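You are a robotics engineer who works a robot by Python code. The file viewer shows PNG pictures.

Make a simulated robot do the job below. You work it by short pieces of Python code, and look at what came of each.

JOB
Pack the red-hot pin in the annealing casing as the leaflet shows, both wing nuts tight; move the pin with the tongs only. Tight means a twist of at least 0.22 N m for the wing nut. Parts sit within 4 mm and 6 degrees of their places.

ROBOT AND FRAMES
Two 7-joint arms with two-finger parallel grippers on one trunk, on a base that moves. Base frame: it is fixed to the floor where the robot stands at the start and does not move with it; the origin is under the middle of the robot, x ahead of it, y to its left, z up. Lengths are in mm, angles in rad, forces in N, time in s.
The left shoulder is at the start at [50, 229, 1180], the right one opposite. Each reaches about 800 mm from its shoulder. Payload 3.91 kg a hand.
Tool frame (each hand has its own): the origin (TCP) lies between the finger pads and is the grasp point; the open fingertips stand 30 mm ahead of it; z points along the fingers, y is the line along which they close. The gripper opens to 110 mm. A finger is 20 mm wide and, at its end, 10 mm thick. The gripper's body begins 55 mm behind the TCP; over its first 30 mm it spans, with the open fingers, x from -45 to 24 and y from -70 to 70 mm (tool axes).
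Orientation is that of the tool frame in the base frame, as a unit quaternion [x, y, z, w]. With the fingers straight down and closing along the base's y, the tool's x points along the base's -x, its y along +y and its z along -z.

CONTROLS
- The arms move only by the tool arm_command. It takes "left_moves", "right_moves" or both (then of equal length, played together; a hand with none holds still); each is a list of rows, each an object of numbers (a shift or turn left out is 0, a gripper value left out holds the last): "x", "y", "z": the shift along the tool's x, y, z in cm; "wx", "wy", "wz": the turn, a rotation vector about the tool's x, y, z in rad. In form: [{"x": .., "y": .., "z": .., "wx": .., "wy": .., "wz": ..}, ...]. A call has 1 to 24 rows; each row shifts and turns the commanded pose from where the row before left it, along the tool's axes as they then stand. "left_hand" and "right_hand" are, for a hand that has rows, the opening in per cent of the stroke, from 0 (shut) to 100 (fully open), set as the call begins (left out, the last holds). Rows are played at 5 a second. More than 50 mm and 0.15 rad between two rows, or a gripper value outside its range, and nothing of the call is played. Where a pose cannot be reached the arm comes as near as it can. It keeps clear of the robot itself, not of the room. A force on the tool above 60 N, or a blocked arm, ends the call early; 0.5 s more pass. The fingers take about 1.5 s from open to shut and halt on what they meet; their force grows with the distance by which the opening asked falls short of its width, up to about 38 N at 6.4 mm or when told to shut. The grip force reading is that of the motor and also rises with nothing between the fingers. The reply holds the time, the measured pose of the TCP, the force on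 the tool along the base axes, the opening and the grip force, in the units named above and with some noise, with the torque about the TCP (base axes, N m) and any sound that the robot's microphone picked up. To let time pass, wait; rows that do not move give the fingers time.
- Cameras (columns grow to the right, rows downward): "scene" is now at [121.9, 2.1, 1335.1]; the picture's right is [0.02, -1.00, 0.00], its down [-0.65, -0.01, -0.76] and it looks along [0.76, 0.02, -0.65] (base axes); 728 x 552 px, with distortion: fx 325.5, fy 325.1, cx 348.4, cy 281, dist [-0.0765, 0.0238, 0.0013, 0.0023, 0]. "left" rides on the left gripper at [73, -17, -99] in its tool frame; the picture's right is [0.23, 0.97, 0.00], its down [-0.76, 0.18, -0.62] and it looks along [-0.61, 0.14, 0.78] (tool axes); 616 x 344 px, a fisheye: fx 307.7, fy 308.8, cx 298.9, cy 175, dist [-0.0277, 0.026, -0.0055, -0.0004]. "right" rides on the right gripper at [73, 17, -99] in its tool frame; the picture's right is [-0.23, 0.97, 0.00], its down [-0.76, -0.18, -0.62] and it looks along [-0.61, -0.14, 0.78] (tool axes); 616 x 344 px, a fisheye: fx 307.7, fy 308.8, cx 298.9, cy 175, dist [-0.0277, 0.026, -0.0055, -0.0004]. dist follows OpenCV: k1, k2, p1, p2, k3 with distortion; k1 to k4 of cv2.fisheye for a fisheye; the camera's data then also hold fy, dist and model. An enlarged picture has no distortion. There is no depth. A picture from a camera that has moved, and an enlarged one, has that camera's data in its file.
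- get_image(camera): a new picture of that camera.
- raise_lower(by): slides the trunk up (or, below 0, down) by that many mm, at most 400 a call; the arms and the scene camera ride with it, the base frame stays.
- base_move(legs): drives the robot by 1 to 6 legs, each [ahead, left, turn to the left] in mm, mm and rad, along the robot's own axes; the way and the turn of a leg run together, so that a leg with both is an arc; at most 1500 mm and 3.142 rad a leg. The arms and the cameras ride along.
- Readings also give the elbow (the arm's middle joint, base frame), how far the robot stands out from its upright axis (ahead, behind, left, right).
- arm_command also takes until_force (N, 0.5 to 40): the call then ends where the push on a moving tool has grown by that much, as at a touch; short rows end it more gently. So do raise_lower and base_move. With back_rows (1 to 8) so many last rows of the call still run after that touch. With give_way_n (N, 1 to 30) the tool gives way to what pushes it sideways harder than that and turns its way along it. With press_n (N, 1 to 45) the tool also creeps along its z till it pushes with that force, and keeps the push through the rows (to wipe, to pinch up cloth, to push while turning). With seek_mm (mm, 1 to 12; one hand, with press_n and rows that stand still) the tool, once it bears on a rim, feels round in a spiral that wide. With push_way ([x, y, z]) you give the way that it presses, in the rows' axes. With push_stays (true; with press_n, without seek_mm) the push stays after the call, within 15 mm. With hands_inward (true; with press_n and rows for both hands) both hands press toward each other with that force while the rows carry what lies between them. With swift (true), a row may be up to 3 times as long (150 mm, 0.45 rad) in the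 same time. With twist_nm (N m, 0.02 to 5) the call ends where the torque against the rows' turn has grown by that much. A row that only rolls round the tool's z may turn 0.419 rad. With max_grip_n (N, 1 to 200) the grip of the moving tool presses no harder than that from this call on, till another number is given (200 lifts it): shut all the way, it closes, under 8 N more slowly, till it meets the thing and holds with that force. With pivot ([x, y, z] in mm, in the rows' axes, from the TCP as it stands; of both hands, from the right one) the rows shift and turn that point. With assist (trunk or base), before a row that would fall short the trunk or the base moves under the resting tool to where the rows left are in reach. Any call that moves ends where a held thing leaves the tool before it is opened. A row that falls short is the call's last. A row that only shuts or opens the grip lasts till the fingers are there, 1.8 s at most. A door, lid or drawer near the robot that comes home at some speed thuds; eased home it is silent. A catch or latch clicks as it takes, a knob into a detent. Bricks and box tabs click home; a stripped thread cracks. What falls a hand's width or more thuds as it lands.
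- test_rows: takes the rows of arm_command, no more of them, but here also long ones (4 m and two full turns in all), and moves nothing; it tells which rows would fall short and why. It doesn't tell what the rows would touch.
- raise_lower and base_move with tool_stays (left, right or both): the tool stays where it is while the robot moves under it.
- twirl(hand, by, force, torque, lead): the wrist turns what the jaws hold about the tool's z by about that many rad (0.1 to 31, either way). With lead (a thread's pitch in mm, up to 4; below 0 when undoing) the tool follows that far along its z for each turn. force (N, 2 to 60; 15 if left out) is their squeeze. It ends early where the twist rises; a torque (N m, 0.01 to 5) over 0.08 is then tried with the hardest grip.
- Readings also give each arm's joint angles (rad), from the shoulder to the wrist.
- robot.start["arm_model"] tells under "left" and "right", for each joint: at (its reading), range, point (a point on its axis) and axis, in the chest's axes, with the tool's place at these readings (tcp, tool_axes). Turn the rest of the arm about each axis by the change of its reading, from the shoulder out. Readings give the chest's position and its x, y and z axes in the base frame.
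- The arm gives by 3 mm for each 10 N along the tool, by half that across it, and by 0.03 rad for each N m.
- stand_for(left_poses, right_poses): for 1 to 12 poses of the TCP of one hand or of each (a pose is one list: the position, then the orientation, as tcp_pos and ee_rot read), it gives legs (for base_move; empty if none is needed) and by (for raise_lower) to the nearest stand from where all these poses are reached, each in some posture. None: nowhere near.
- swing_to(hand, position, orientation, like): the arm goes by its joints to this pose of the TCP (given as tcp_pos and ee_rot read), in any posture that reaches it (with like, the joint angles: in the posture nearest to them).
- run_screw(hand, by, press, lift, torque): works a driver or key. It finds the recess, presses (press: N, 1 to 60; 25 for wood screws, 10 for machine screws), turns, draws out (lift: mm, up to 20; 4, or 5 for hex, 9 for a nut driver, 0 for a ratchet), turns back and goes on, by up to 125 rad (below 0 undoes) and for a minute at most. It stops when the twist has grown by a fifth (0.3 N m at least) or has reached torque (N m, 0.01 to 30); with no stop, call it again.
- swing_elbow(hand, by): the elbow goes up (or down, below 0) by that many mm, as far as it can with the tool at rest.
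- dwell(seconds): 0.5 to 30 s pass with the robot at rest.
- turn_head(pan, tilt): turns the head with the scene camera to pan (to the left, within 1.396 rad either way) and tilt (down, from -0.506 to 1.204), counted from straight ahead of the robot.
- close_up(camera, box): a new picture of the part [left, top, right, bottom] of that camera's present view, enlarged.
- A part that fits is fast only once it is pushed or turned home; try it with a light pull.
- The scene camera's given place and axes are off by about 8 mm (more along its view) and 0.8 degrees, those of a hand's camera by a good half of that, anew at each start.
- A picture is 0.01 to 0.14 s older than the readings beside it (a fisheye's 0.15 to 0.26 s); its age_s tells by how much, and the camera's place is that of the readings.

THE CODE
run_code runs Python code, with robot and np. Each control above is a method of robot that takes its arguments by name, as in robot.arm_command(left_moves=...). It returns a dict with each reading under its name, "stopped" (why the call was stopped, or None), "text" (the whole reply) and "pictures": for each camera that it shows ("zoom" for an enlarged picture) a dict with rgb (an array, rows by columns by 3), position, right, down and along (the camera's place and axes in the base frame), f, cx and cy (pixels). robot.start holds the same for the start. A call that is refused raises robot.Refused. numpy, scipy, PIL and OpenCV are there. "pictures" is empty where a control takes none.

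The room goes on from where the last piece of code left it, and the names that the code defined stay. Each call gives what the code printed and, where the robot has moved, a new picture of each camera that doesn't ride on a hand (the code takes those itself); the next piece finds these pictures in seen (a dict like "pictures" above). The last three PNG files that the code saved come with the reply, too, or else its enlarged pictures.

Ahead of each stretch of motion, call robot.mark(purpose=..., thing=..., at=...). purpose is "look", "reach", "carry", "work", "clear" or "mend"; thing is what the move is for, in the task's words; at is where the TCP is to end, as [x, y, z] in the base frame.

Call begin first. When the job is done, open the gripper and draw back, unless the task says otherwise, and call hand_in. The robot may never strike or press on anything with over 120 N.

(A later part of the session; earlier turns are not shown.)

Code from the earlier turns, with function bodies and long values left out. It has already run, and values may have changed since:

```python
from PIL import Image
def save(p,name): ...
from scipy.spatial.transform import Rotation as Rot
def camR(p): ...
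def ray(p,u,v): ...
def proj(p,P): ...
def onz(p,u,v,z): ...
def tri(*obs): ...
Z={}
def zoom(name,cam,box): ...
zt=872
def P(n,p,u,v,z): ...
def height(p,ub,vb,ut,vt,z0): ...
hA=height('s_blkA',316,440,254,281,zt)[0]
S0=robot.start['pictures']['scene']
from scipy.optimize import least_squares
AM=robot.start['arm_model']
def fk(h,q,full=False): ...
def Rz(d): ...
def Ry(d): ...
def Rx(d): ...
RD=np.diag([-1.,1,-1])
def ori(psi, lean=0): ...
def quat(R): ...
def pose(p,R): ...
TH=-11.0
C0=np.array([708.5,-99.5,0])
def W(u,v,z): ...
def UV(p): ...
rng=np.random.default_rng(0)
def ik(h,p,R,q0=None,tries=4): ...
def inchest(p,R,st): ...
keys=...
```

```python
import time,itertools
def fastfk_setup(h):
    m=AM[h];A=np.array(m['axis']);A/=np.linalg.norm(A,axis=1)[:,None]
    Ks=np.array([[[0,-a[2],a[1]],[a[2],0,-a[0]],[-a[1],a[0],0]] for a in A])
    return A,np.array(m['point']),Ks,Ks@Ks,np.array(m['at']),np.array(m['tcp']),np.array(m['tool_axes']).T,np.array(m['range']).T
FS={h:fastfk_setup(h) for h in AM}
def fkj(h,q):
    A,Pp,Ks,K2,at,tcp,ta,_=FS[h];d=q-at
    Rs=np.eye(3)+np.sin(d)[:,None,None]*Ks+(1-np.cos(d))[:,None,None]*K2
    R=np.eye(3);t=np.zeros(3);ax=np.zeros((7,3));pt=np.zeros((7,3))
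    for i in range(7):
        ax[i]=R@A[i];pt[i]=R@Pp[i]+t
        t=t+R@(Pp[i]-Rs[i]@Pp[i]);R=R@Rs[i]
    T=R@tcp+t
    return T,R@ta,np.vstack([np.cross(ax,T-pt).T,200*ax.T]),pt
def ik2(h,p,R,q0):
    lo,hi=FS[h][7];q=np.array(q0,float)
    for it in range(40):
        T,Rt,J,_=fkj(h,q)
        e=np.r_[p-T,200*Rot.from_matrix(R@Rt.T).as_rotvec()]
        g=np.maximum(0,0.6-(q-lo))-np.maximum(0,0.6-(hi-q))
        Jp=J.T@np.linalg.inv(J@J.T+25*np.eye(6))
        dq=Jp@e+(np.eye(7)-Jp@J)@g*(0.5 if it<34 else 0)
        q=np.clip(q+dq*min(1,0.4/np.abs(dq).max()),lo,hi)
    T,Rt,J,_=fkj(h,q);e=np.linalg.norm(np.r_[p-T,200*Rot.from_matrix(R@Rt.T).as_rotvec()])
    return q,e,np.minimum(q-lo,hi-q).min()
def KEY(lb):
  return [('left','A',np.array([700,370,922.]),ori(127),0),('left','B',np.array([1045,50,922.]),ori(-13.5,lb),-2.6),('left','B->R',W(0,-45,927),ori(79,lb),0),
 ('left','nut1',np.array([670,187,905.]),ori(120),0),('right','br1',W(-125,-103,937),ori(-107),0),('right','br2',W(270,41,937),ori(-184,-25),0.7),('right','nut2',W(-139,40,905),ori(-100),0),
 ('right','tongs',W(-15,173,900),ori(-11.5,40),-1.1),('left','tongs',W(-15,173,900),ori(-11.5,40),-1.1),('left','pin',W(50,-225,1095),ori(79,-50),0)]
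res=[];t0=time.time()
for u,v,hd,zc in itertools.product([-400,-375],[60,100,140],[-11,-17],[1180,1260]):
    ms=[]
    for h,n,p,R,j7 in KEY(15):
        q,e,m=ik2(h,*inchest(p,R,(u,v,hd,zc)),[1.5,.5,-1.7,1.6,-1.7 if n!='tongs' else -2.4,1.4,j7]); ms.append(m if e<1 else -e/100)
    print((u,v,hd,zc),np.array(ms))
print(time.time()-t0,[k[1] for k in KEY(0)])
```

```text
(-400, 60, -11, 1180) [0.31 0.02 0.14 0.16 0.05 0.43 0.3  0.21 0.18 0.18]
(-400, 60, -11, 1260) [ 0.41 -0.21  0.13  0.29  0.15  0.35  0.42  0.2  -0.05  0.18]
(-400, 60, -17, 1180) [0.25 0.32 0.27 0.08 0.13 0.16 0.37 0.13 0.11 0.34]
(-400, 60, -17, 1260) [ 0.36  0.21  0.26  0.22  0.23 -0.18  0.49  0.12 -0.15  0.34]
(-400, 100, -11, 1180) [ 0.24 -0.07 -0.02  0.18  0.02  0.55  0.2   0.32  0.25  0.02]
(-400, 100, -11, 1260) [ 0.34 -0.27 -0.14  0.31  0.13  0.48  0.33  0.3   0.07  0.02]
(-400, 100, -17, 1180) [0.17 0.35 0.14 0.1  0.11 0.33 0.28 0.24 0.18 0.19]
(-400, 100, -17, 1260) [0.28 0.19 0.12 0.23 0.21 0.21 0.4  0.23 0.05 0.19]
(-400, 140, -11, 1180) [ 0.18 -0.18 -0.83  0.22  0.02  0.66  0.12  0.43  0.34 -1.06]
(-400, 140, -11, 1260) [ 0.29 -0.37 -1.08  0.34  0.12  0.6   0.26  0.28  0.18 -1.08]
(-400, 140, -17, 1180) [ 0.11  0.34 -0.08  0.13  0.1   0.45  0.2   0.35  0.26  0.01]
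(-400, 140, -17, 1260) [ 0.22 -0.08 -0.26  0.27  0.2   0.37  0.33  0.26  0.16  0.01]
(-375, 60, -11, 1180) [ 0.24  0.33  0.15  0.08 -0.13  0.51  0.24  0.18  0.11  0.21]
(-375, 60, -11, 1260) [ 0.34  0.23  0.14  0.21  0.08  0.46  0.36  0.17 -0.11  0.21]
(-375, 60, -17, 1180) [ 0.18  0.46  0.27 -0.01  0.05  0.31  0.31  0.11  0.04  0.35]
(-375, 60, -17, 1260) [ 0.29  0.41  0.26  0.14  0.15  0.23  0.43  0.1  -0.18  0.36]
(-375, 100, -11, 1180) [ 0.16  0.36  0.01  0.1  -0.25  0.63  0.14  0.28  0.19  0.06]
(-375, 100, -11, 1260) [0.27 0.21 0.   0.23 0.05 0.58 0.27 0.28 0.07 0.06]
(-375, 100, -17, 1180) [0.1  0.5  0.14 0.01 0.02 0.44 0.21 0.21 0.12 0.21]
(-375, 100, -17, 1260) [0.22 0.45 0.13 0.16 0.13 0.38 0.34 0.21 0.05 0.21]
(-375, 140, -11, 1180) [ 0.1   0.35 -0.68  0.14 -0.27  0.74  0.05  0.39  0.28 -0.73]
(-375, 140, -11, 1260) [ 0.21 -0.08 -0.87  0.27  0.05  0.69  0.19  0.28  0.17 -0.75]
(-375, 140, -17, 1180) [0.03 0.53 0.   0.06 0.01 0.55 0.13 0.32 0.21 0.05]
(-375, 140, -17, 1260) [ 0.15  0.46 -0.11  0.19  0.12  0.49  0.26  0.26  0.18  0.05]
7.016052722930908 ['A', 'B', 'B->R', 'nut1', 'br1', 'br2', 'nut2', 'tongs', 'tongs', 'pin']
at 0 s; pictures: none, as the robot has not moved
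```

```python
ST=dict(robot.start)
def cur(h): return np.array(ST[h+'_tcp_pos'],float),Rot.from_quat(ST[h+'_ee_rot']).as_matrix()
def rows_from(p,R,poses):
    out=[]
    for q,Q in poses:
        d=R.T@(np.array(q,float)-p)/10; w=Rot.from_matrix(R.T@Q).as_rotvec()
        out.append(dict(x=float(d[0]),y=float(d[1]),z=float(d[2]),wx=float(w[0]),wy=float(w[1]),wz=float(w[2])))
        p,R=np.array(q,float),Q
    return out
def virt(p,R,st):
    a,b=inchest(np.array(p,float),R,st); ch=np.array(ST['chest position']);Rc=np.array(ST['chest axes']).T
    return ch+Rc@a,Rc@b
def vtest(h,poses,st=None):
    if st is not None: poses=[virt(p,R,st) for p,R in poses]
    try:
        r=robot.test_rows(**{h+'_moves':rows_from(*cur(h),poses)}); return r['text']
    except robot.Refused as e: return 'REF '+str(e)
st=(-395,70,-16,1230)
up=np.array([0,0,110.])
A=np.array([700,370,922.]);B=np.array([1045,50,922.])
print(1,vtest('left',[(A+up,ori(127)),(A,ori(127)),(A+up,ori(127)),(W(0,45,1030),ori(79)),(W(0,45,927),ori(79)),(W(0,45,1030),ori(79)),(B+up*.7,ori(-13.5,15)),(B,ori(-13.5,15)),(B+up*.7,ori(-13.5,15)),(W(0,-45,1030),ori(79,15)),(W(0,-45,927),ori(79,15))],st))
print(2,vtest('right',[(W(-125,-103,1040),ori(-107)),(W(-125,-103,937),ori(-107)),(W(-125,-103,1040),ori(-107)),(W(-42,0,1040),ori(-101)),(W(-42,0,945),ori(-101)),(W(-42,0,1040),ori(-101)),(W(270,41,1020),ori(-184,-25)),(W(270,41,937),ori(-184,-25)),(W(270,41,1020),ori(-184,-25)),(W(42,0,1020),ori(-101,-25)),(W(42,0,945),ori(-101,-25))],st))
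print(3,vtest('right',[(W(-139,40,1000),ori(-100)),(W(-139,40,905),ori(-100)),(W(-139,40,1000),ori(-100)),(W(0,-83,1000),ori(-100))],st))
for h,ps in(('right',-101),('left',79)):
  print(4,h,vtest(h,[(W(-60,173,1000),ori(-11.5,40)),(W(-15,173,900),ori(-11.5,40)),(W(-15,173,1000),ori(-11.5,40)),(W(50,-225,1150),ori(ps,-50)),(W(50,-225,1095),ori(ps,-50)),(W(50,-225,1180),ori(ps,-50)),(W(0,0,1180),ori(ps,-50)),(W(0,0,1100),ori(ps,-50))],st))
print(5,vtest('left',[(np.array([939,267,1000.]),ori(93)),(np.array([939,267,910.]),ori(93)),(W(0,0,1020),ori(79)),(W(0,0,965),ori(79)),(np.array([670,187,1005.]),ori(120)),(np.array([670,187,905.]),ori(120)),(W(0,83,1005),ori(120))],st))
print(W(-395,70,0))
```

```text
1 left hand would fall short: row 10, 11 (row 10: the arm would meet the other arm; short by 14.0 mm and 0.07 rad; another posture of the arm reaches the last pose; with assist the robot looks for a place from which the rows are in reach)
2 every row is in reach
3 every row is in reach
4 right every row is in reach
4 left left hand would fall short: row 1, 2, 3 (row 1: joint 4 at its end (1 is at the shoulder); short by 118.0 mm and 0.314 rad; another posture of the arm reaches the last pose; with assist the robot looks for a place from which the rows are in reach)
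5 every row is in reach
[334.11  44.58   0.  ]
at 0 s; pictures: scene
```

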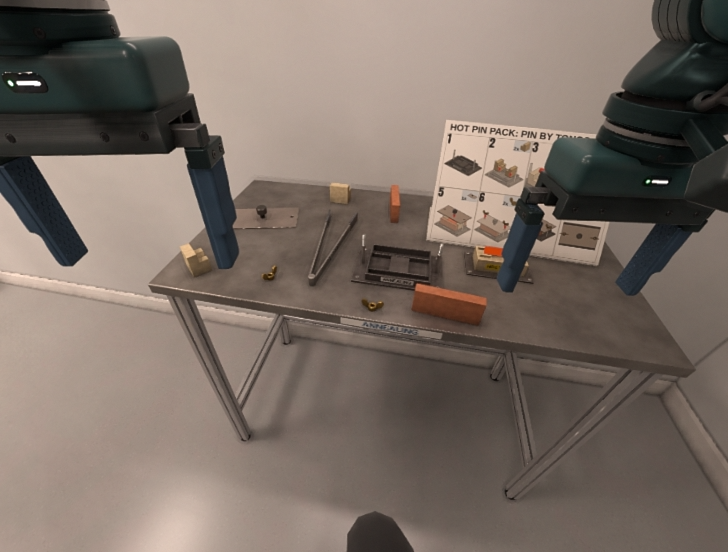

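```python
zoom('s_nose','scene',[300,460,460,552])
zoom('s_under','scene',[150,280,700,552])
for u,v in[(245,438),(512,497),(288,342),(497,379)]: print(UV(onz(S0,u,v,0)))
```

```text
[-126.22  525.17    0.  ]
[-122.13 -515.72    0.  ]
[388.2  524.45   0.  ]
[ 384.74 -517.46    0.  ]
at 0 s; pictures: s_nose.png, s_under.png
```

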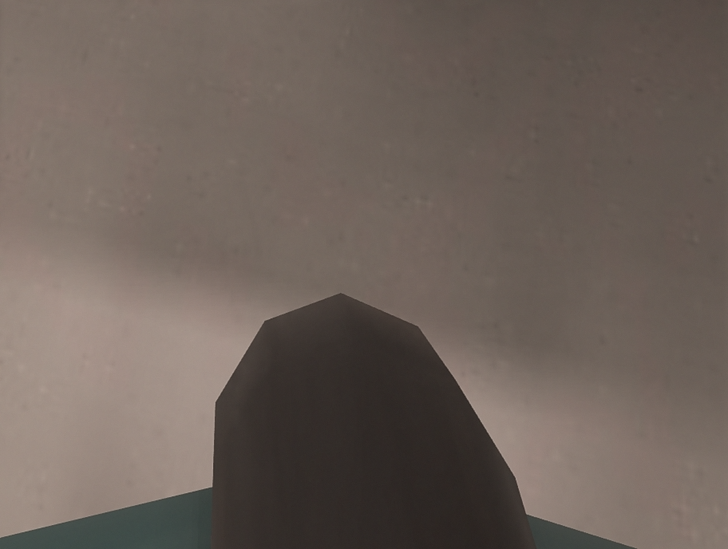

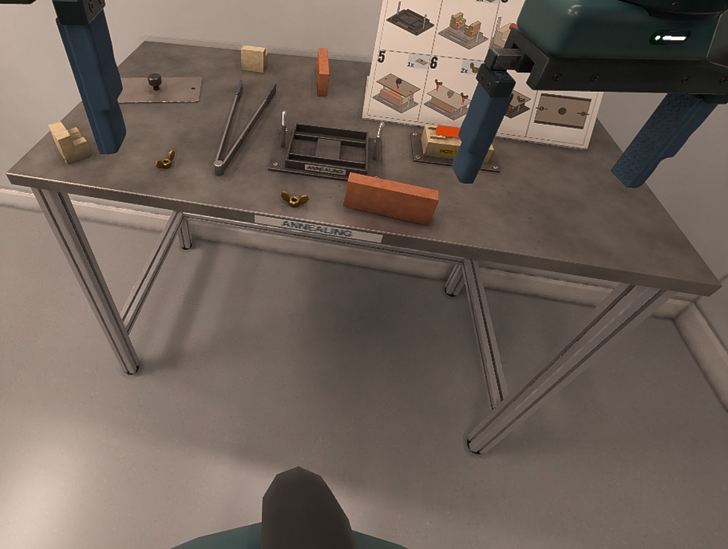

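```python
from PIL import ImageDraw
def zoomat(name,cam,c,half):
    w,hh=(728,552) if cam=='scene' else (616,344)
    x0=min(max(c[0]-half,0),w-2*half);y0=min(max(c[1]-half,0),hh-2*half)
    p=robot.close_up(camera=cam,box=[int(x0),int(y0),int(x0+2*half),int(y0+2*half)])['pictures']['zoom'];p['cam']=cam;Z[name]=p;return p
def sheet(names,fn,cols=2):
    ims=[Image.fromarray(Z[n]['rgb']) for n in names]
    w=max(i.width for i in ims);h=max(i.height for i in ims);rows=(len(ims)+cols-1)//cols
    S=Image.new('RGB',(w*cols,h*rows))
    for k,i in enumerate(ims): S.paste(i,((k%cols)*w,(k//cols)*h))
    S.save(fn); print(fn,'cell',w,h)
zoomat('s_footL','scene',(243,425),40);zoomat('s_footR','scene',(520,485),40);zoomat('r_footL','right',(462,45),35);zoomat('r_footR','right',(215,50),35)
sheet(['s_footL','s_footR','r_footL','r_footR'],'a.png')
zoomat('s_cornL','scene',(175,295),40);zoomat('s_cornR','scene',(665,375),45);zoomat('r_cornL','right',(570,160),45);zoomat('r_cornR','right',(120,150),35)
sheet(['s_cornL','s_cornR','r_cornL','r_cornR'],'b.png')
zoomat('l_foot','left',(340,80),35);zoomat('l_footR','left',(120,25),25);zoomat('l_corn','left',(375,205),40);zoomat('l_brick','left',(80,160),45)
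sheet(['l_foot','l_footR','l_corn','l_brick'],'c.png')
```

```text
a.png cell 728 616
b.png cell 728 616
c.png cell 616 616
at 0 s; pictures: a.png, b.png, c.png
```

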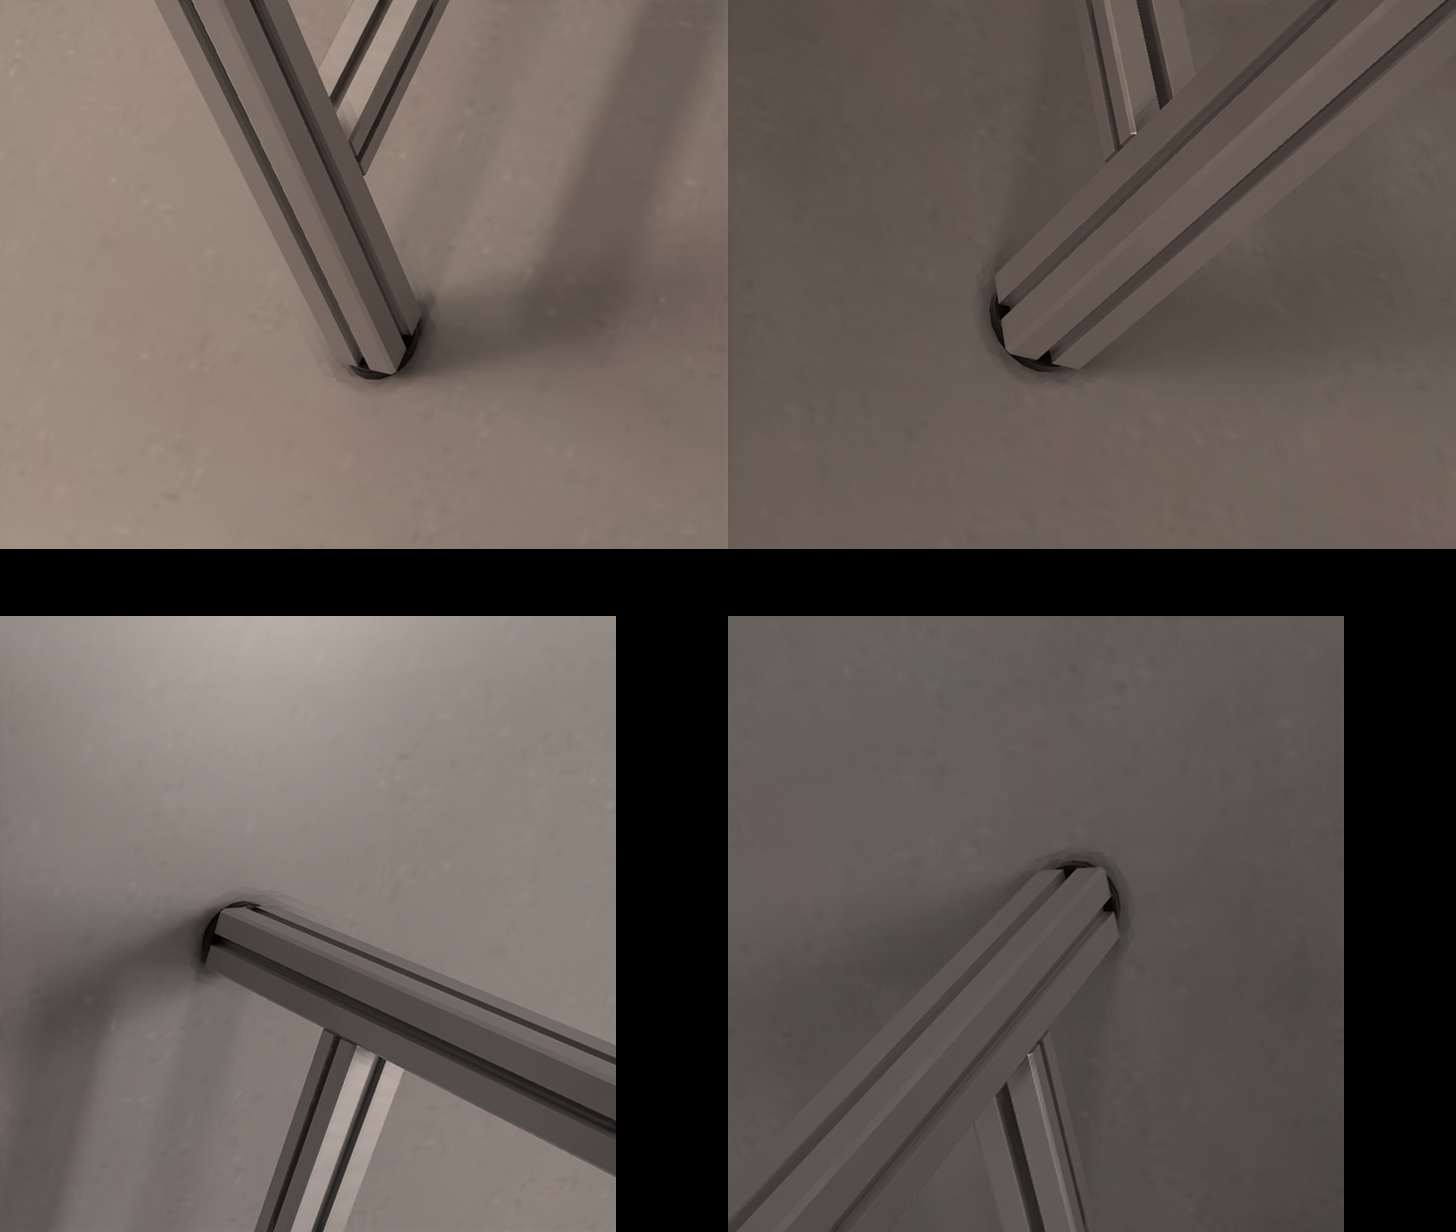

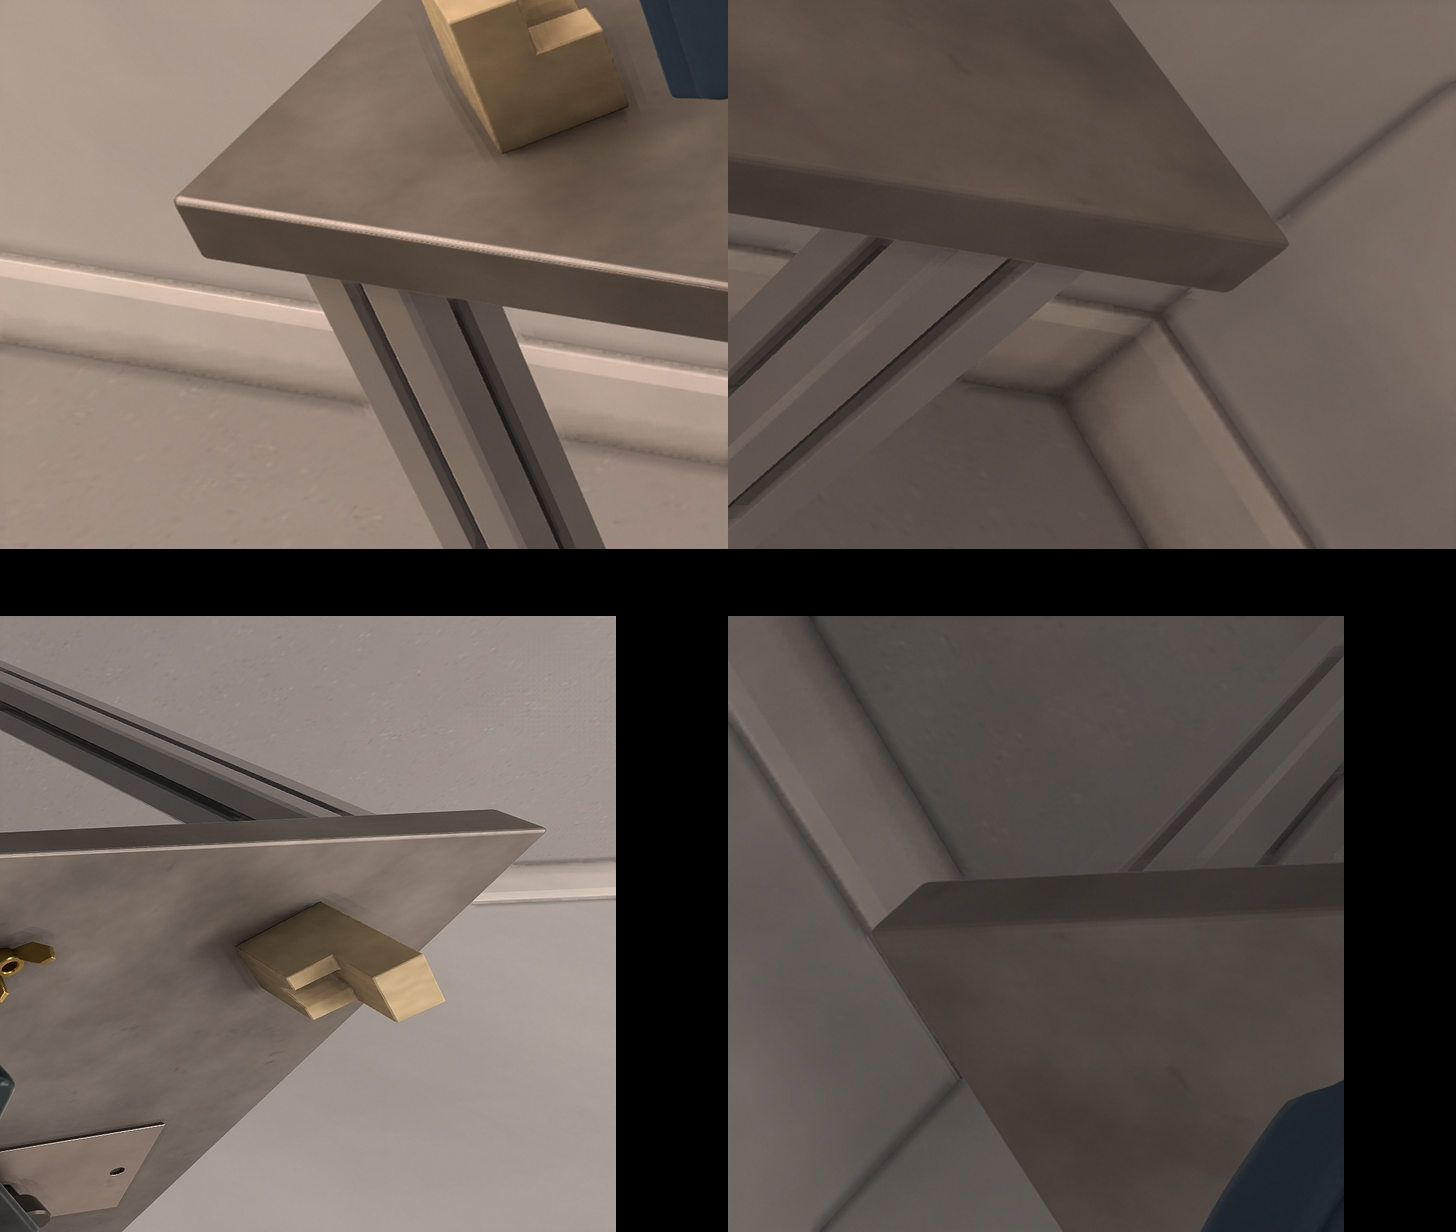

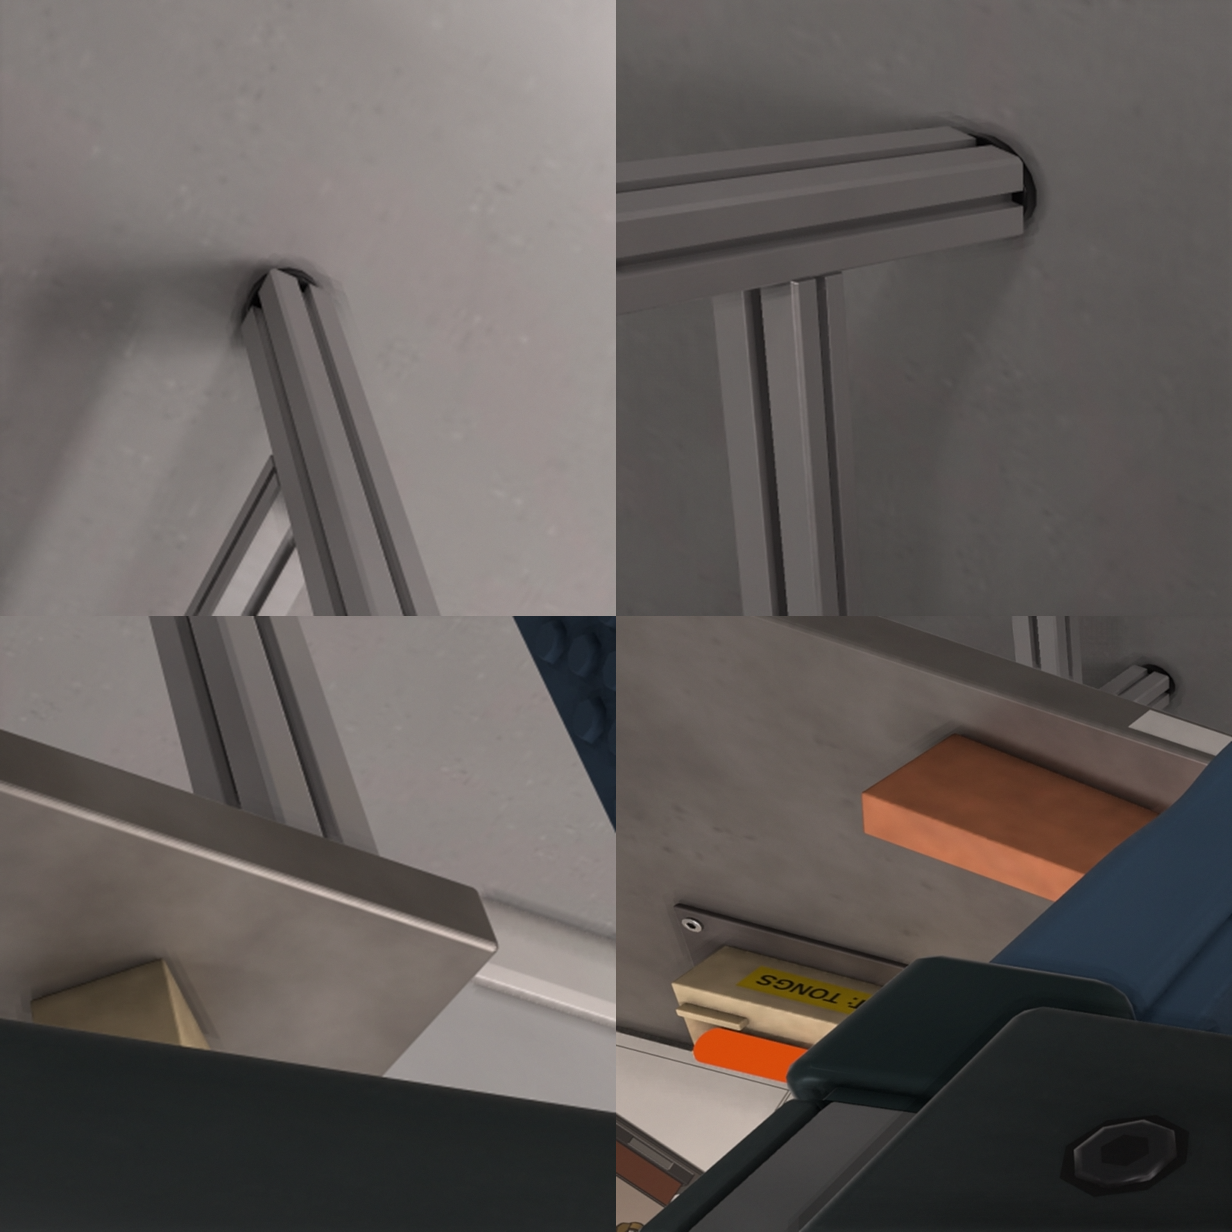

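```python
def tag(p,cam):
    p['cam']=cam
    p['Rm']=camR(p) if cam=='scene' else cur(cam)[1]
    p['tcp']={h:cur(h) for h in('left','right')}
    return p
for n,p in Z.items(): tag(p,{'s':'scene','S':'scene','r':'right','l':'left'}[n[0]])
_zoom0=zoom
def zoom(name,cam,box,sv=True):
    p=tag(robot.close_up(camera=cam,box=[int(b) for b in box])['pictures']['zoom'],cam); Z[name]=p
    if sv: save(p,name+'.png')
    return p
def zoomat(name,cam,c,half):
    w,hh=(728,552) if cam=='scene' else (616,344)
    x0=min(max(c[0]-half,0),w-2*half);y0=min(max(c[1]-half,0),hh-2*half)
    return zoom(name,cam,[x0,y0,x0+2*half,y0+2*half],False)
CAL={c:np.zeros(6) for c in('scene','left','right')}
def cor(p,cal=None):
    if isinstance(p,str): p=Z[p]
    c=(cal or CAL)[p['cam']];Rm=p['Rm'];R=Rm@Rot.from_rotvec(c[3:]).as_matrix()@Rm.T@camR(p)
    q=dict(p);q['position']=np.array(p['position'])+Rm@c[:3];q['right'],q['down'],q['along']=R.T
    return q
OBS=[]
def ob(pt,pic,u,v): OBS.append((pt,pic,u,v))
ZC={}  # point -> (level name or None, offset, sigma)
for a in [('footL','s_footL',395,374),('footL','r_footL',222,908-616),('footL','l_foot',274,269),
 ('footR','s_footR',1008-728,351),('footR','r_footR',1104-728,869-616),('footR','l_footR',1022-616,156),
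 ('cornL','s_cornL',175,201),('cornL','r_cornL',545,828-616),('cornL','l_corn',497,948-616),
 ('cornLb','s_cornL',204,257),('cornLb','r_cornL',495,810-616),('cornLb','l_corn',478,891-616),
 ('cornR','s_cornR',1288-728,243),('cornR','r_cornR',873-728,932-616),('cornRb','s_cornR',1229-728,292),('cornRb','r_cornR',923-728,883-616),
 ('Ab1','s_blkA',316,440),('Ab1','r_cornL',321,902-616),('Ab1','l_corn',163,959-616),('Ab2','s_blkA',472,383),('Ab2','r_cornL',235,946-616),('Ab2','l_corn',32,1000-616),
 ('At1','s_blkA',254,281),('At1','r_cornL',424,953-616),('At2','s_blkA',334,252),('At2','r_cornL',383,976-616),('At3','s_blkA',269,157),('At3','r_cornL',398,1022-616),('At4','s_blkA',191,184),('At4','r_cornL',445,1000-616),
 ('k1bl','s_brick',67,303),('k1bl','r_base',333,214),('k1br','s_brick',470,395),('k1br','r_base',43,202),('k1br','l_brick',956-616,733-616),
 ('k1t1','s_brick',89,187),('k1t1','r_base',361,289),('k1t2','s_brick',518,277),('k1t2','r_base',41,276),('k1t2','l_brick',863-616,793-616),
 ('k1t4','s_brick',99,145),('k1t4','r_base',351,329),('k1t3','s_brick',519,231),('k1t3','r_base',42,316),('k1t3','l_brick',864-616,832-616),
 ('scrNR','s_brick',224,169),('scrNR','r_base',213,348),('hsNL','s_pin',118,346),('hsNL','r_base',67,456),('hsNR','s_pin',599,408),('hsNR','l_brick',692-616,925-616),
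 ('lab1','s_brick',245,477),('lab1','r_base',191,112),('lab1','l_brick',1149-616,708-616),('lab2','s_brick',254,441),('lab2','r_base',195,132),('lab2','l_brick',1128-616,726-616)]: ob(*a)
ZC.update(footL=(None,10,5),footR=(None,10,5),cornL=('t',-1,1),cornR=('t',-1,1),Ab1=('t',0,.4),Ab2=('t',0,.4),k1bl=('t',0,.4),k1br=('t',0,.4))
for k in('At1','At2','At3','At4','k1t1','k1t2','k1t3','k1t4'): ZC[k]=('top',0,.4)
for k in('scrNR','hsNL','hsNR'): ZC[k]=('scr',0,.7)
PT={};LV={}
def BA(verbose=True,picsig=(0.25,0.0007)):
    names=sorted({o[0] for o in OBS});lv=sorted({z[0] for k,z in ZC.items() if z[0] and k in names})
    cams=['scene','left','right']
    loc=[]
    for pt,pic,u,v in OBS:
        p=Z[pic];o,d=ray(p,u,v);loc.append((names.index(pt),cams.index(p['cam']),o,p['Rm'],p['Rm'].T@d))
    P0=[]
    for n in names:
        os_=[(cor(pic),u,v) for pt,pic,u,v in OBS if pt==n]
        P0.append(PT[n] if n in PT else (tri(*os_)[0] if len(os_)>1 else onz(*os_[0],LV.get('t',860))))
    x0=np.r_[np.concatenate([CAL[c] for c in cams]),[LV.get(l,870) for l in lv],np.array(P0).ravel()]
    sig=np.r_[4,4,7,[.008]*3,[2.7]*3,[.0047]*3,[2.7]*3,[.0047]*3]
    pi=np.array([l[0] for l in loc]);ci=np.array([l[1] for l in loc]);O=np.array([l[2] for l in loc]);RM=np.array([l[3] for l in loc]);D=np.array([l[4] for l in loc])
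    def geo(x):
        c=x[:18].reshape(3,6);Pp=x[18+len(lv):].reshape(-1,3);Rc=Rot.from_rotvec(c[:,3:]).as_matrix()
        o=O+np.einsum('nij,nj->ni',RM,c[ci,:3]);d=np.einsum('nij,njk,nk->ni',RM,Rc[ci],D)
        w=Pp[pi]-o;return np.cross(w,d),np.linalg.norm(w,axis=1),Pp
    def f(x):
        e,dist,Pp=geo(x);r=[(e/np.hypot(picsig[0],picsig[1]*dist)[:,None]).ravel(),x[:18]/sig]
        r.append([(Pp[names.index(k),2]-(x[18+lv.index(l)] if l else 0)-off)/s for k,(l,off,s) in ZC.items() if k in names])
        return np.concatenate(r)
    r=least_squares(f,x0,loss='soft_l1',f_scale=2,x_scale='jac');x=r.x
    sd=np.sqrt(np.diag(np.linalg.pinv(r.jac.T@r.jac)))
    for i,c in enumerate(cams):
        CAL[c]=x[6*i:6*i+6].copy();print(c,CAL[c][:3],np.degrees(CAL[c][3:]),'sd',sd[6*i:6*i+3],np.degrees(sd[6*i+3:6*i+6]))
    for i,l in enumerate(lv): LV[l]=x[18+i];print(l,round(LV[l],1),round(sd[18+i],1),end='; ')
    print();e,dist,Pp=geo(x)
    for i,n in enumerate(names):
        PT[n]=Pp[i].copy()
        if verbose is True or (verbose and any(n.startswith(v) for v in verbose)): print(n,PT[n],sd[18+len(lv)+3*i:][:3],np.linalg.norm(e[pi==i],axis=1))
BA()
```

```text
scene [-3.32  4.16 13.6 ] [-0.36 -0.11 -0.65] sd [2.1  2.13 2.34] [0.19 0.19 0.16]
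left [-1.98 -2.11 -0.04] [-0.49 -0.16  0.08] sd [2.13 2.42 2.12] [0.18 0.19 0.18]
right [ 1.97  0.57 -2.98] [ 0.33  0.07 -0.06] sd [2.15 2.27 2.15] [0.16 0.18 0.18]
scr 852.9 3.2; t 846.4 2.9; top 902.4 2.8; 
Ab1 [680.67 375.8  846.36] [3.85 3.59 2.94] [0.39 0.24 0.4 ]
Ab2 [707.27 341.9  846.29] [3.94 3.46 2.95] [0.39 0.4  0.34]
At1 [679.01 374.33 902.38] [3.86 3.69 2.8 ] [0.12 0.1 ]
At2 [692.   359.45 902.66] [3.93 3.67 2.81] [1.12 1.51]
At3 [736.09 393.72 902.27] [4.24 3.9  2.81] [0.29 0.35]
At4 [722.15 409.51 902.28] [4.18 3.98 2.8 ] [0.27 0.36]
cornL [653.34 474.99 844.95] [3.91 4.14 2.97] [0.17 0.54 0.29]
cornLb [653.93 476.34 819.28] [4.05 4.23 3.17] [0.39 0.4  0.09]
cornR [ 464.5  -610.26  845.44] [3.47 5.51 3.07] [0.32 0.18]
cornRb [ 463.95 -610.87  820.22] [3.88 6.58 4.75] [0.04 0.03]
footL [660.21 418.01   8.4 ] [5.35 4.89 4.45] [0.33 0.76 1.07]
footR [ 489.31 -559.92   10.09] [5.04 5.19 4.45] [0.11 0.67 0.81]
hsNL [ 719.38 -261.61  852.73] [4.06 3.15 3.21] [0.66 0.42]
hsNR [ 696.89 -393.76  852.91] [4.18 4.04 3.21] [0.29 0.29]
k1bl [ 594.52 -110.9   846.45] [3.23 2.54 2.95] [0.53 0.28]
k1br [ 558.19 -238.84  846.37] [3.16 2.93 2.93] [0.1  0.04 0.01]
k1t1 [ 593.5  -110.87  902.3 ] [3.16 2.47 2.81] [0.23 0.12]
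k1t2 [ 557.74 -239.07  902.06] [3.11 2.88 2.8 ] [0.56 0.63 0.65]
k1t3 [ 578.01 -244.2   902.48] [3.21 2.92 2.79] [0.41 0.34 0.25]
k1t4 [ 614.54 -116.3   902.41] [3.28 2.51 2.81] [0.5  0.35]
lab1 [ 539.62 -166.21  824.22] [3.14 2.67 3.19] [0.18 0.37 0.35]
lab2 [ 540.34 -166.25  841.32] [3.11 2.65 3.13] [0.23 0.08 0.14]
scrNR [ 658.29 -174.71  853.1 ] [3.56 2.76 3.19] [0.62 0.32]
at 0 s; pictures: none, as the robot has not moved
```

```python
zt=LV['t']
def G(pic,u,v,z): return onz(cor(pic),u,v,z)
def height(p,ub,vb,ut,vt,z0):
    b=G(p,ub,vb,z0); o,d=ray(cor(p),ut,vt)
    t=((b-o)[:2]@d[:2])/(d[:2]@d[:2]); q=o+t*d; return round(q[2]-z0,1), round(np.linalg.norm((q-b)[:2]),1)
sL=G('s_base',108,263,zt+5);sR=G('s_base',547,321,zt+5);print(sL,sR,np.linalg.norm(sL-sR))
C0=(sL+sR)/2*[1,1,0];TH=np.degrees(np.arctan2(*(sL-sR)[[1,0]]))-90;print(C0,TH)
def P(n,p,u,v,z): 
    q=G(p,u,v,z); print(f'{n:14s}',q,UV(q)); return q
print('stud',height('s_base',108,263,116,92,zt+5),'wall',height('s_base',120,362,122,327,zt+5))
for u,v in[(109,134),(237,150),(250,127),(124,113)]:P('B top','s_blkB',u,v,zt+56)
for u,v in[(559,278),(616,279),(605,130),(554,128)]:P('brick2 top','s_blkB',u,v,zt+56)
for k in('k1t1','k1t2','k1t3','k1t4','At1','At3','cornL','cornR'):print(k,UV(PT[k]))
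P('tong hinge','s_tongs',256,464,zt+22)
P('tong tip R','s_tongs',530,81,zt+22);P('tong tip L','s_tongs',367,62,zt+22)
P('ribs','s_tongs',355,360,zt+18);P('ribs','s_tongs',411,278,zt+18)
P('lid hole','s_lid',514,152,zt+2);P('knob','s_lid',355,154,zt+2)
P('nut1','s_lid',397,465,zt+11);P('nut2','s_base',163,516,zt+11)
P('rest','s_pin',155,333,zt+4);P('rest','s_pin',550,383,zt+4);P('pin end','s_pin',234,180,zt+45)
for u,v in[(427,240),(598,265)]:P('leaflet','S0',u,v,zt)
```

```text
[742.56 -12.96 851.35] [ 713.23 -180.47  851.35] 170.06139574216039
[727.9  -96.71   0.  ] -9.932260680056771
stud (np.float64(79.4), np.float64(0.0)) wall (np.float64(16.9), np.float64(0.0))
B top          [1056.23   88.19  902.35] [291.52 238.77 902.35]
B top          [1043.44   34.3   902.35] [288.22 183.47 902.35]
B top          [1065.9    29.59  902.35] [311.15 182.71 902.35]
B top          [1077.2    83.4   902.35] [313.   237.66 902.35]
brick2 top     [938.16 -91.02 902.35] [206.13  41.88 902.35]
brick2 top     [ 938.35 -112.52  902.35] [210.02  20.73 902.35]
brick2 top     [1070.14 -119.54  902.35] [341.05  36.54 902.35]
brick2 top     [1071.07  -98.22  902.35] [338.29  57.71 902.35]
k1t1 [-129.94  -37.13  902.3 ]
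k1t2 [-143.06 -169.57  902.06]
k1t3 [-122.2  -171.13  902.48]
k1t4 [-108.28  -38.85  902.41]
At1 [-129.4   455.55  902.38]
At3 [-76.53 484.5  902.27]
cornL [-172.06  550.28  844.95]
cornR [-170.87 -551.29  845.44]
tong hinge     [668.8   99.24 868.35] [-92.01 182.82 868.35]
tong tip R     [953.52   3.38 868.35] [204.97 137.51 868.35]
tong tip L     [968.37  81.32 868.35] [206.16 216.84 868.35]
ribs           [737.87  68.98 864.35] [-18.76 164.93 864.35]
ribs           [794.66  50.42 864.35] [ 40.38 156.44 864.35]
lid hole       [958.46 193.28 848.35] [177.09 325.41 848.35]
knob           [952.53 277.94 848.35] [156.65 407.78 848.35]
nut1           [683.52 195.85 857.35] [-94.18 280.52 857.35]
nut2           [596.37 -30.9  857.35] [-140.91   42.13  857.35]
rest           [ 729.47 -275.16  850.35] [  32.33 -175.5   850.35]
rest           [ 710.49 -385.66  850.35] [  32.69 -287.62  850.35]
pin end        [ 751.67 -293.56  891.35] [  57.37 -189.79  891.35]
leaflet        [ 855.46 -182.84  846.35] [140.51 -62.83 846.35]
leaflet        [ 768.   -599.31  846.35] [ 126.19 -488.15  846.35]
at 0 s; pictures: none, as the robot has not moved
```

```python
st=(-395,70,-15,1180.7)
A=W(-100,462,896);B=W(306,211,896)
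print(1,vtest('left',[(A+up,ori(127)),(A,ori(127)),(A+up,ori(127)),(W(0,45,1000),ori(80)),(W(0,45,901),ori(80)),(W(0,45,1000),ori(80)),(B+up*.7,ori(-13,15)),(B,ori(-13,15)),(B+up*.7,ori(-13,15)),(W(0,-45,1000),ori(80,15)),(W(0,-45,901),ori(80,15))],st))
print(2,vtest('right',[(W(-126,-104,1010),ori(-106)),(W(-126,-104,912),ori(-106)),(W(-126,-104,1010),ori(-106)),(W(-42,0,1010),ori(-100)),(W(-42,0,917),ori(-100)),(W(-42,0,1010),ori(-100)),(W(274,39,1000),ori(-183,-25)),(W(274,39,912),ori(-183,-25)),(W(274,39,1000),ori(-183,-25)),(W(42,0,1000),ori(-100,-25)),(W(42,0,917),ori(-100,-25))],st))
print(3,vtest('right',[(W(-141,42,980),ori(-100)),(W(-141,42,878),ori(-100)),(W(-141,42,980),ori(-100)),(W(0,-85,980),ori(-100))],st))
print(4,vtest('right',[(W(-50,180,970),ori(-11,40)),(W(-10,180,875),ori(-11,40)),(W(-10,180,970),ori(-11,40)),(W(57,-232,1125),ori(-100,-50)),(W(57,-232,1070),ori(-100,-50)),(W(57,-232,1150),ori(-100,-50)),(W(0,0,1150),ori(-100,-50)),(W(0,0,1075),ori(-100,-50))],st))
print(5,vtest('left',[(W(157,408,980),ori(93)),(W(157,408,885),ori(93)),(W(0,0,1000),ori(80)),(W(0,0,940),ori(80)),(W(-94,280,980),ori(120)),(W(-94,280,878),ori(120)),(W(0,85,980),ori(120))],st))
tgt=W(st[0],st[1],0);th=np.radians(st[2])
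V=np.array([[np.sin(th),-(1-np.cos(th))],[1-np.cos(th),np.sin(th)]])/th
leg=np.linalg.solve(V,tgt[:2]-np.array(ST['robot x, y, heading'][:2]));print(tgt,leg)
```

```text
1 left hand would fall short: row 10, 11 (row 10: the arm would meet the other arm; short by 15.0 mm and 0.07 rad; another posture of the arm reaches the last pose; with assist the robot looks for a place from which the rows are in reach)
2 every row is in reach
3 every row is in reach
4 right hand would fall short: row 4, 5, 6, 7, 8 (row 4: the arm would meet the other arm; short by 391.0 mm and 1.815 rad; another posture of the arm reaches the last pose; with assist the robot looks for a place from which the rows are in reach)
5 every row is in reach
[350.89  40.37   0.  ] [343.38  86.95]
at 0 s; pictures: scene
```

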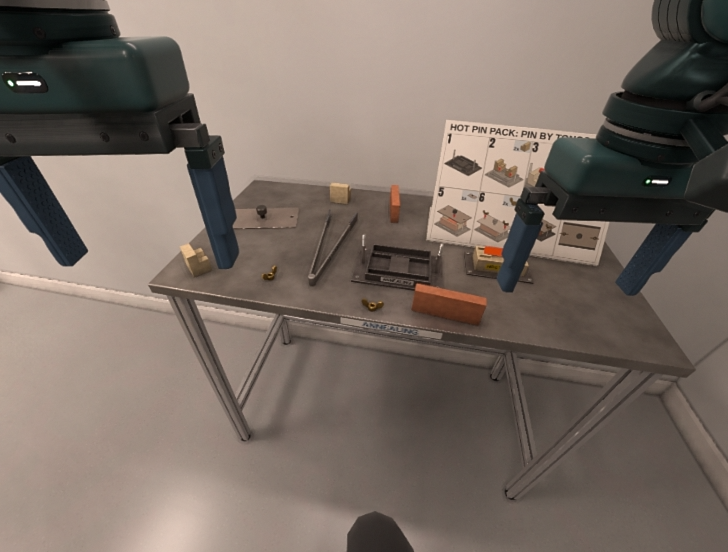

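```python
def upd(r,pr=True):
    for k,v in r.items():
        if k not in('pictures','text'): ST[k]=v
    if pr: print(r['text'])
    return r
robot.mark(purpose='reach',thing='cradle block, at the table',at=[706,376,1000])
r=upd(robot.base_move(legs=[[343.,87.,-0.262]]))
r=upd(robot.turn_head(pan=0.05,tilt=1.05),False);print(r['head pan, tilt'])
```

```text
time_s: 2.4
left_tcp_pos: [699.0, 116.3, 1212.8]
left_ee_rot: [0.125, 0.992, -0.001, 0.0]
left_wrist_force: [0.0, -0.3, 0.5]
left_wrist_torque: [-0.02, -0.01, 0.0]
left_finger_gap: 109.8
left_gripper_force: 0.0
left_joint angles: [2.049, 0.775, -1.314, 2.04, -0.967, 1.904, -1.723]
left_elbow: [710.4, 398.5, 1295.5]
right_tcp_pos: [659.0, -239.5, 1150.7]
right_ee_rot: [0.126, 0.992, 0.001, 0.0]
right_wrist_force: [-1.0, -0.6, 0.2]
right_wrist_torque: [0.02, -0.02, -0.03]
right_finger_gap: 110.2
right_gripper_force: 0.0
right_joint angles: [1.656, 0.84, -1.108, 2.026, -1.265, 2.011, -1.873]
right_elbow: [503.0, -457.6, 1207.4]
trunk travel left (down, up): [-400.0, 103.0]
robot x, y, heading: [355.3, 43.8, -0.253]
stands out: [411.0, 295.0, 497.0, 516.0]
chest position: [353.9, 43.3, 1180.0]
chest axes: [[0.9681, -0.2505, 0.0008], [0.2505, 0.9681, 0.0002], [-0.0008, 0.0, 1.0]]
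head pan, tilt: [0.023, 0.707]
[0.049, 1.049]
at 4 s; pictures: scene
```

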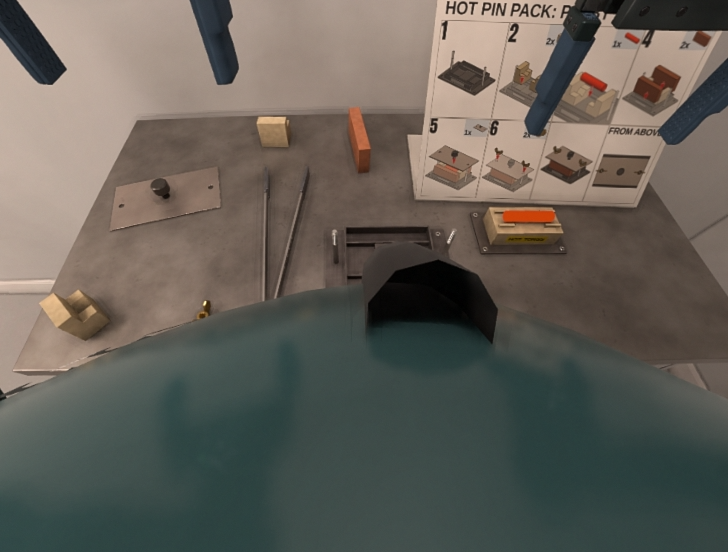

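```python
p=seen['scene'];print({a:b for a,b in p.items() if a!='rgb'}); Z['S1']=tag(p,'scene')
ch=np.array(ST['chest position']);Rc=np.array(ST['chest axes']).T
print(Rc.T@(p['position']-ch), S0['position']-np.array(robot.start['chest position']))
def pic(name,cam,sv=True):
    p=tag(robot.get_image(camera=cam)['pictures'][cam],cam);Z[name]=p
    if sv: save(p,name+'.png')
    return p
pic('L1','left');pic('R1','right');zoom('s1_leaf','scene',[420,0,720,215]);
```

```text
{'position': array([ 453.7,   21.1, 1306.6]), 'right': array([-0.2 , -0.98,  0.  ]), 'down': array([-0.85,  0.18, -0.5 ]), 'along': array([ 0.49, -0.1 , -0.87]), 'f': 325.5, 'cx': 348.4, 'cy': 281.0, 'fy': 325.1, 'dist': array([-0.08,  0.02,  0.  ,  0.  ,  0.  ]), 'model': 'radial', 'age_s': 0.022}
[101.41   3.33 126.3 ] [122.4   1.1 154.4]
at 4 s; pictures: L1.png, R1.png, s1_leaf.png
```

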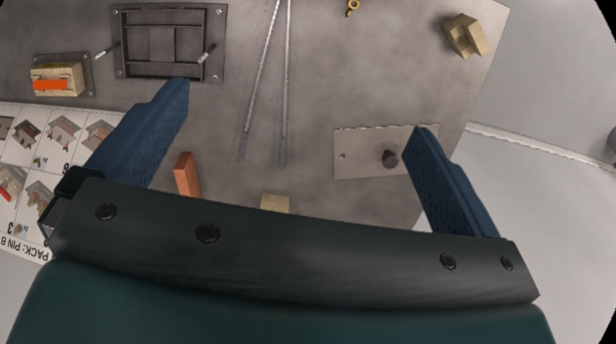

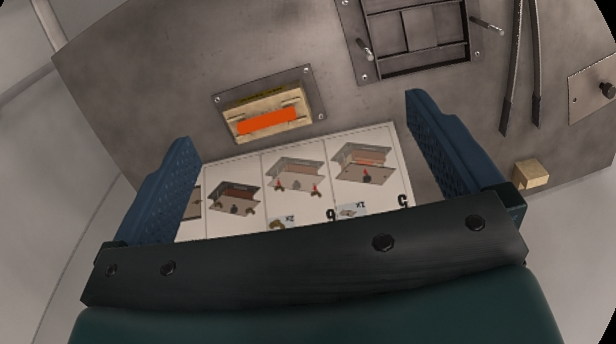

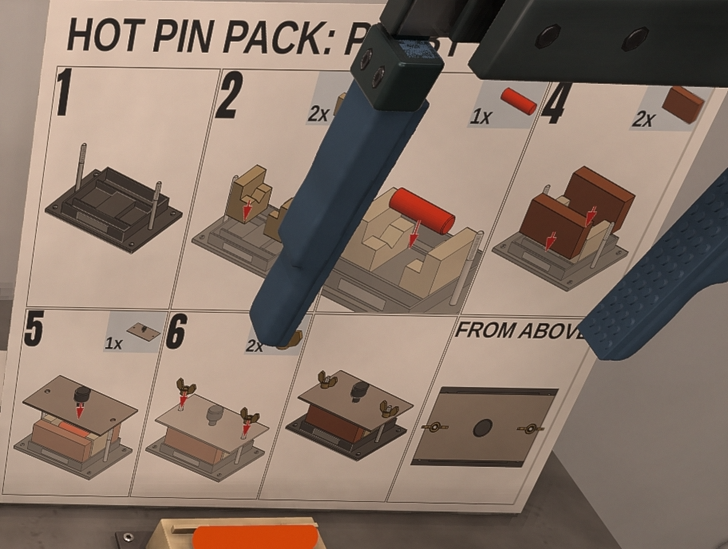

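```python
robot.mark(purpose='look',thing='annealing casing',at=[699,116,1213])
r=upd(robot.turn_head(pan=0.05,tilt=0.72),False)
pic('S2','scene',False)
def zoomw(name,cam,Pw,rad):
    # zoom round a world point, rad in mm
    base=dict(Z['S2'] if cam=='scene' else Z['L1' if cam=='left' else 'R1'])
    if cam!='scene':
        p0,R0=base['tcp'][cam];p1,R1=cur(cam);D=R1@R0.T
        base['position']=p1+D@(base['position']-p0);base['Rm']=R1
        for k in('right','down','along'): base[k]=D@base[k]
    b=cor(base);c=proj(b,Pw)[0];half=max(12,int(b['f']*rad/np.linalg.norm(np.array(Pw)-b['position'])))
    return zoomat(name,cam,c,min(half,171))
for c in('scene','left','right'): zoomw(c[0]+'2_cas',c,W(0,0,zt+20),125);save(Z[c[0]+'2_cas'],c[0]+'2_cas.png')
```

```text
at 5 s; pictures: scene, s2_cas.png, l2_cas.png, r2_cas.png
```

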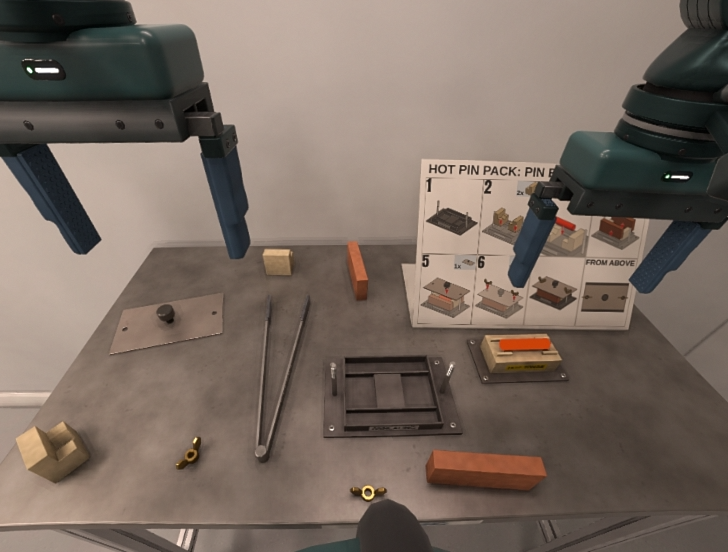

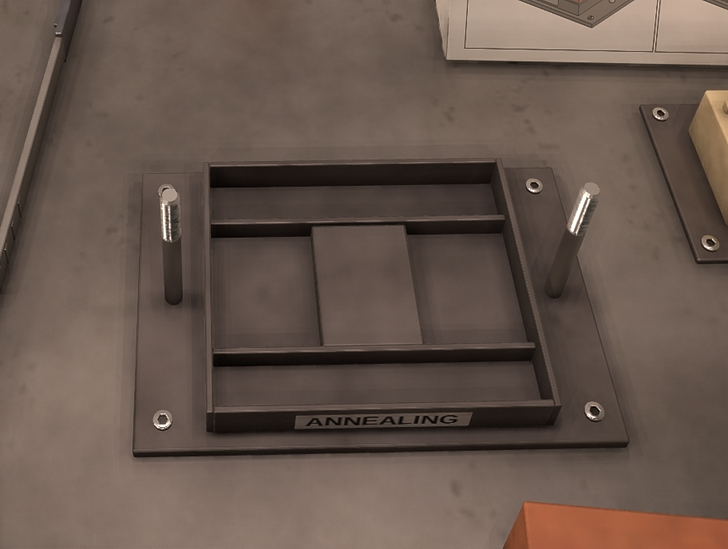

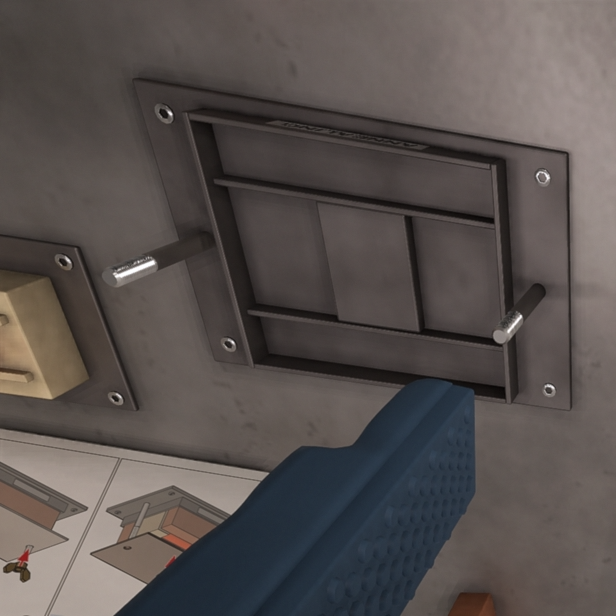

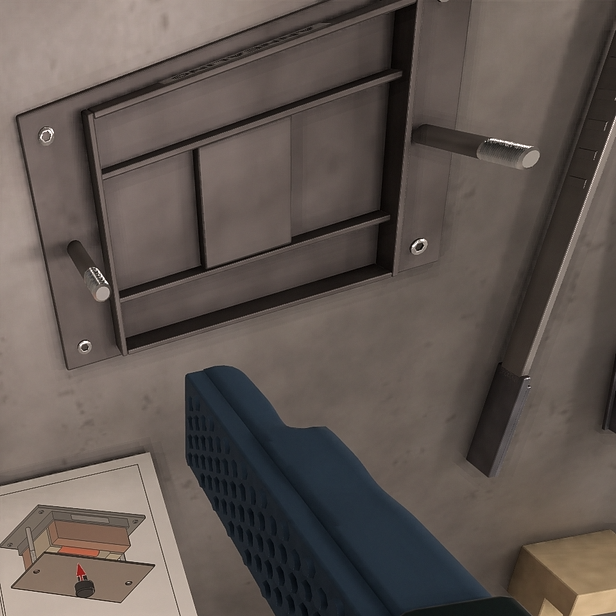

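```python
for c in('scene','left','right'): zoomw(c[0]+'2_pin',c,W(57,-232,zt+25),85)
zoomw('s2_B','scene',W(290,130,zt+25),125)
sheet(['s2_pin','s2_B','l2_pin','r2_pin'],'a.png')
zoomw('s2_A','scene',W(-100,462,zt+25),55);zoomw('l2_A','left',W(-100,462,zt+25),55);zoomw('s2_lid','scene',W(157,408,zt),125);zoomw('l2_lid','left',W(157,408,zt),125)
sheet(['s2_A','s2_lid','l2_A','l2_lid'],'b.png')
for c in('scene','left','right'): zoomw(c[0]+'2_tip',c,W(175,177,zt+10),60)
zoomw('s2_hinge','scene',W(-40,185,zt+10),110)
sheet(['s2_tip','s2_hinge','l2_tip','r2_tip'],'c.png')
```

```text
a.png cell 728 616
b.png cell 728 616
c.png cell 728 616
at 5 s; pictures: a.png, b.png, c.png
```

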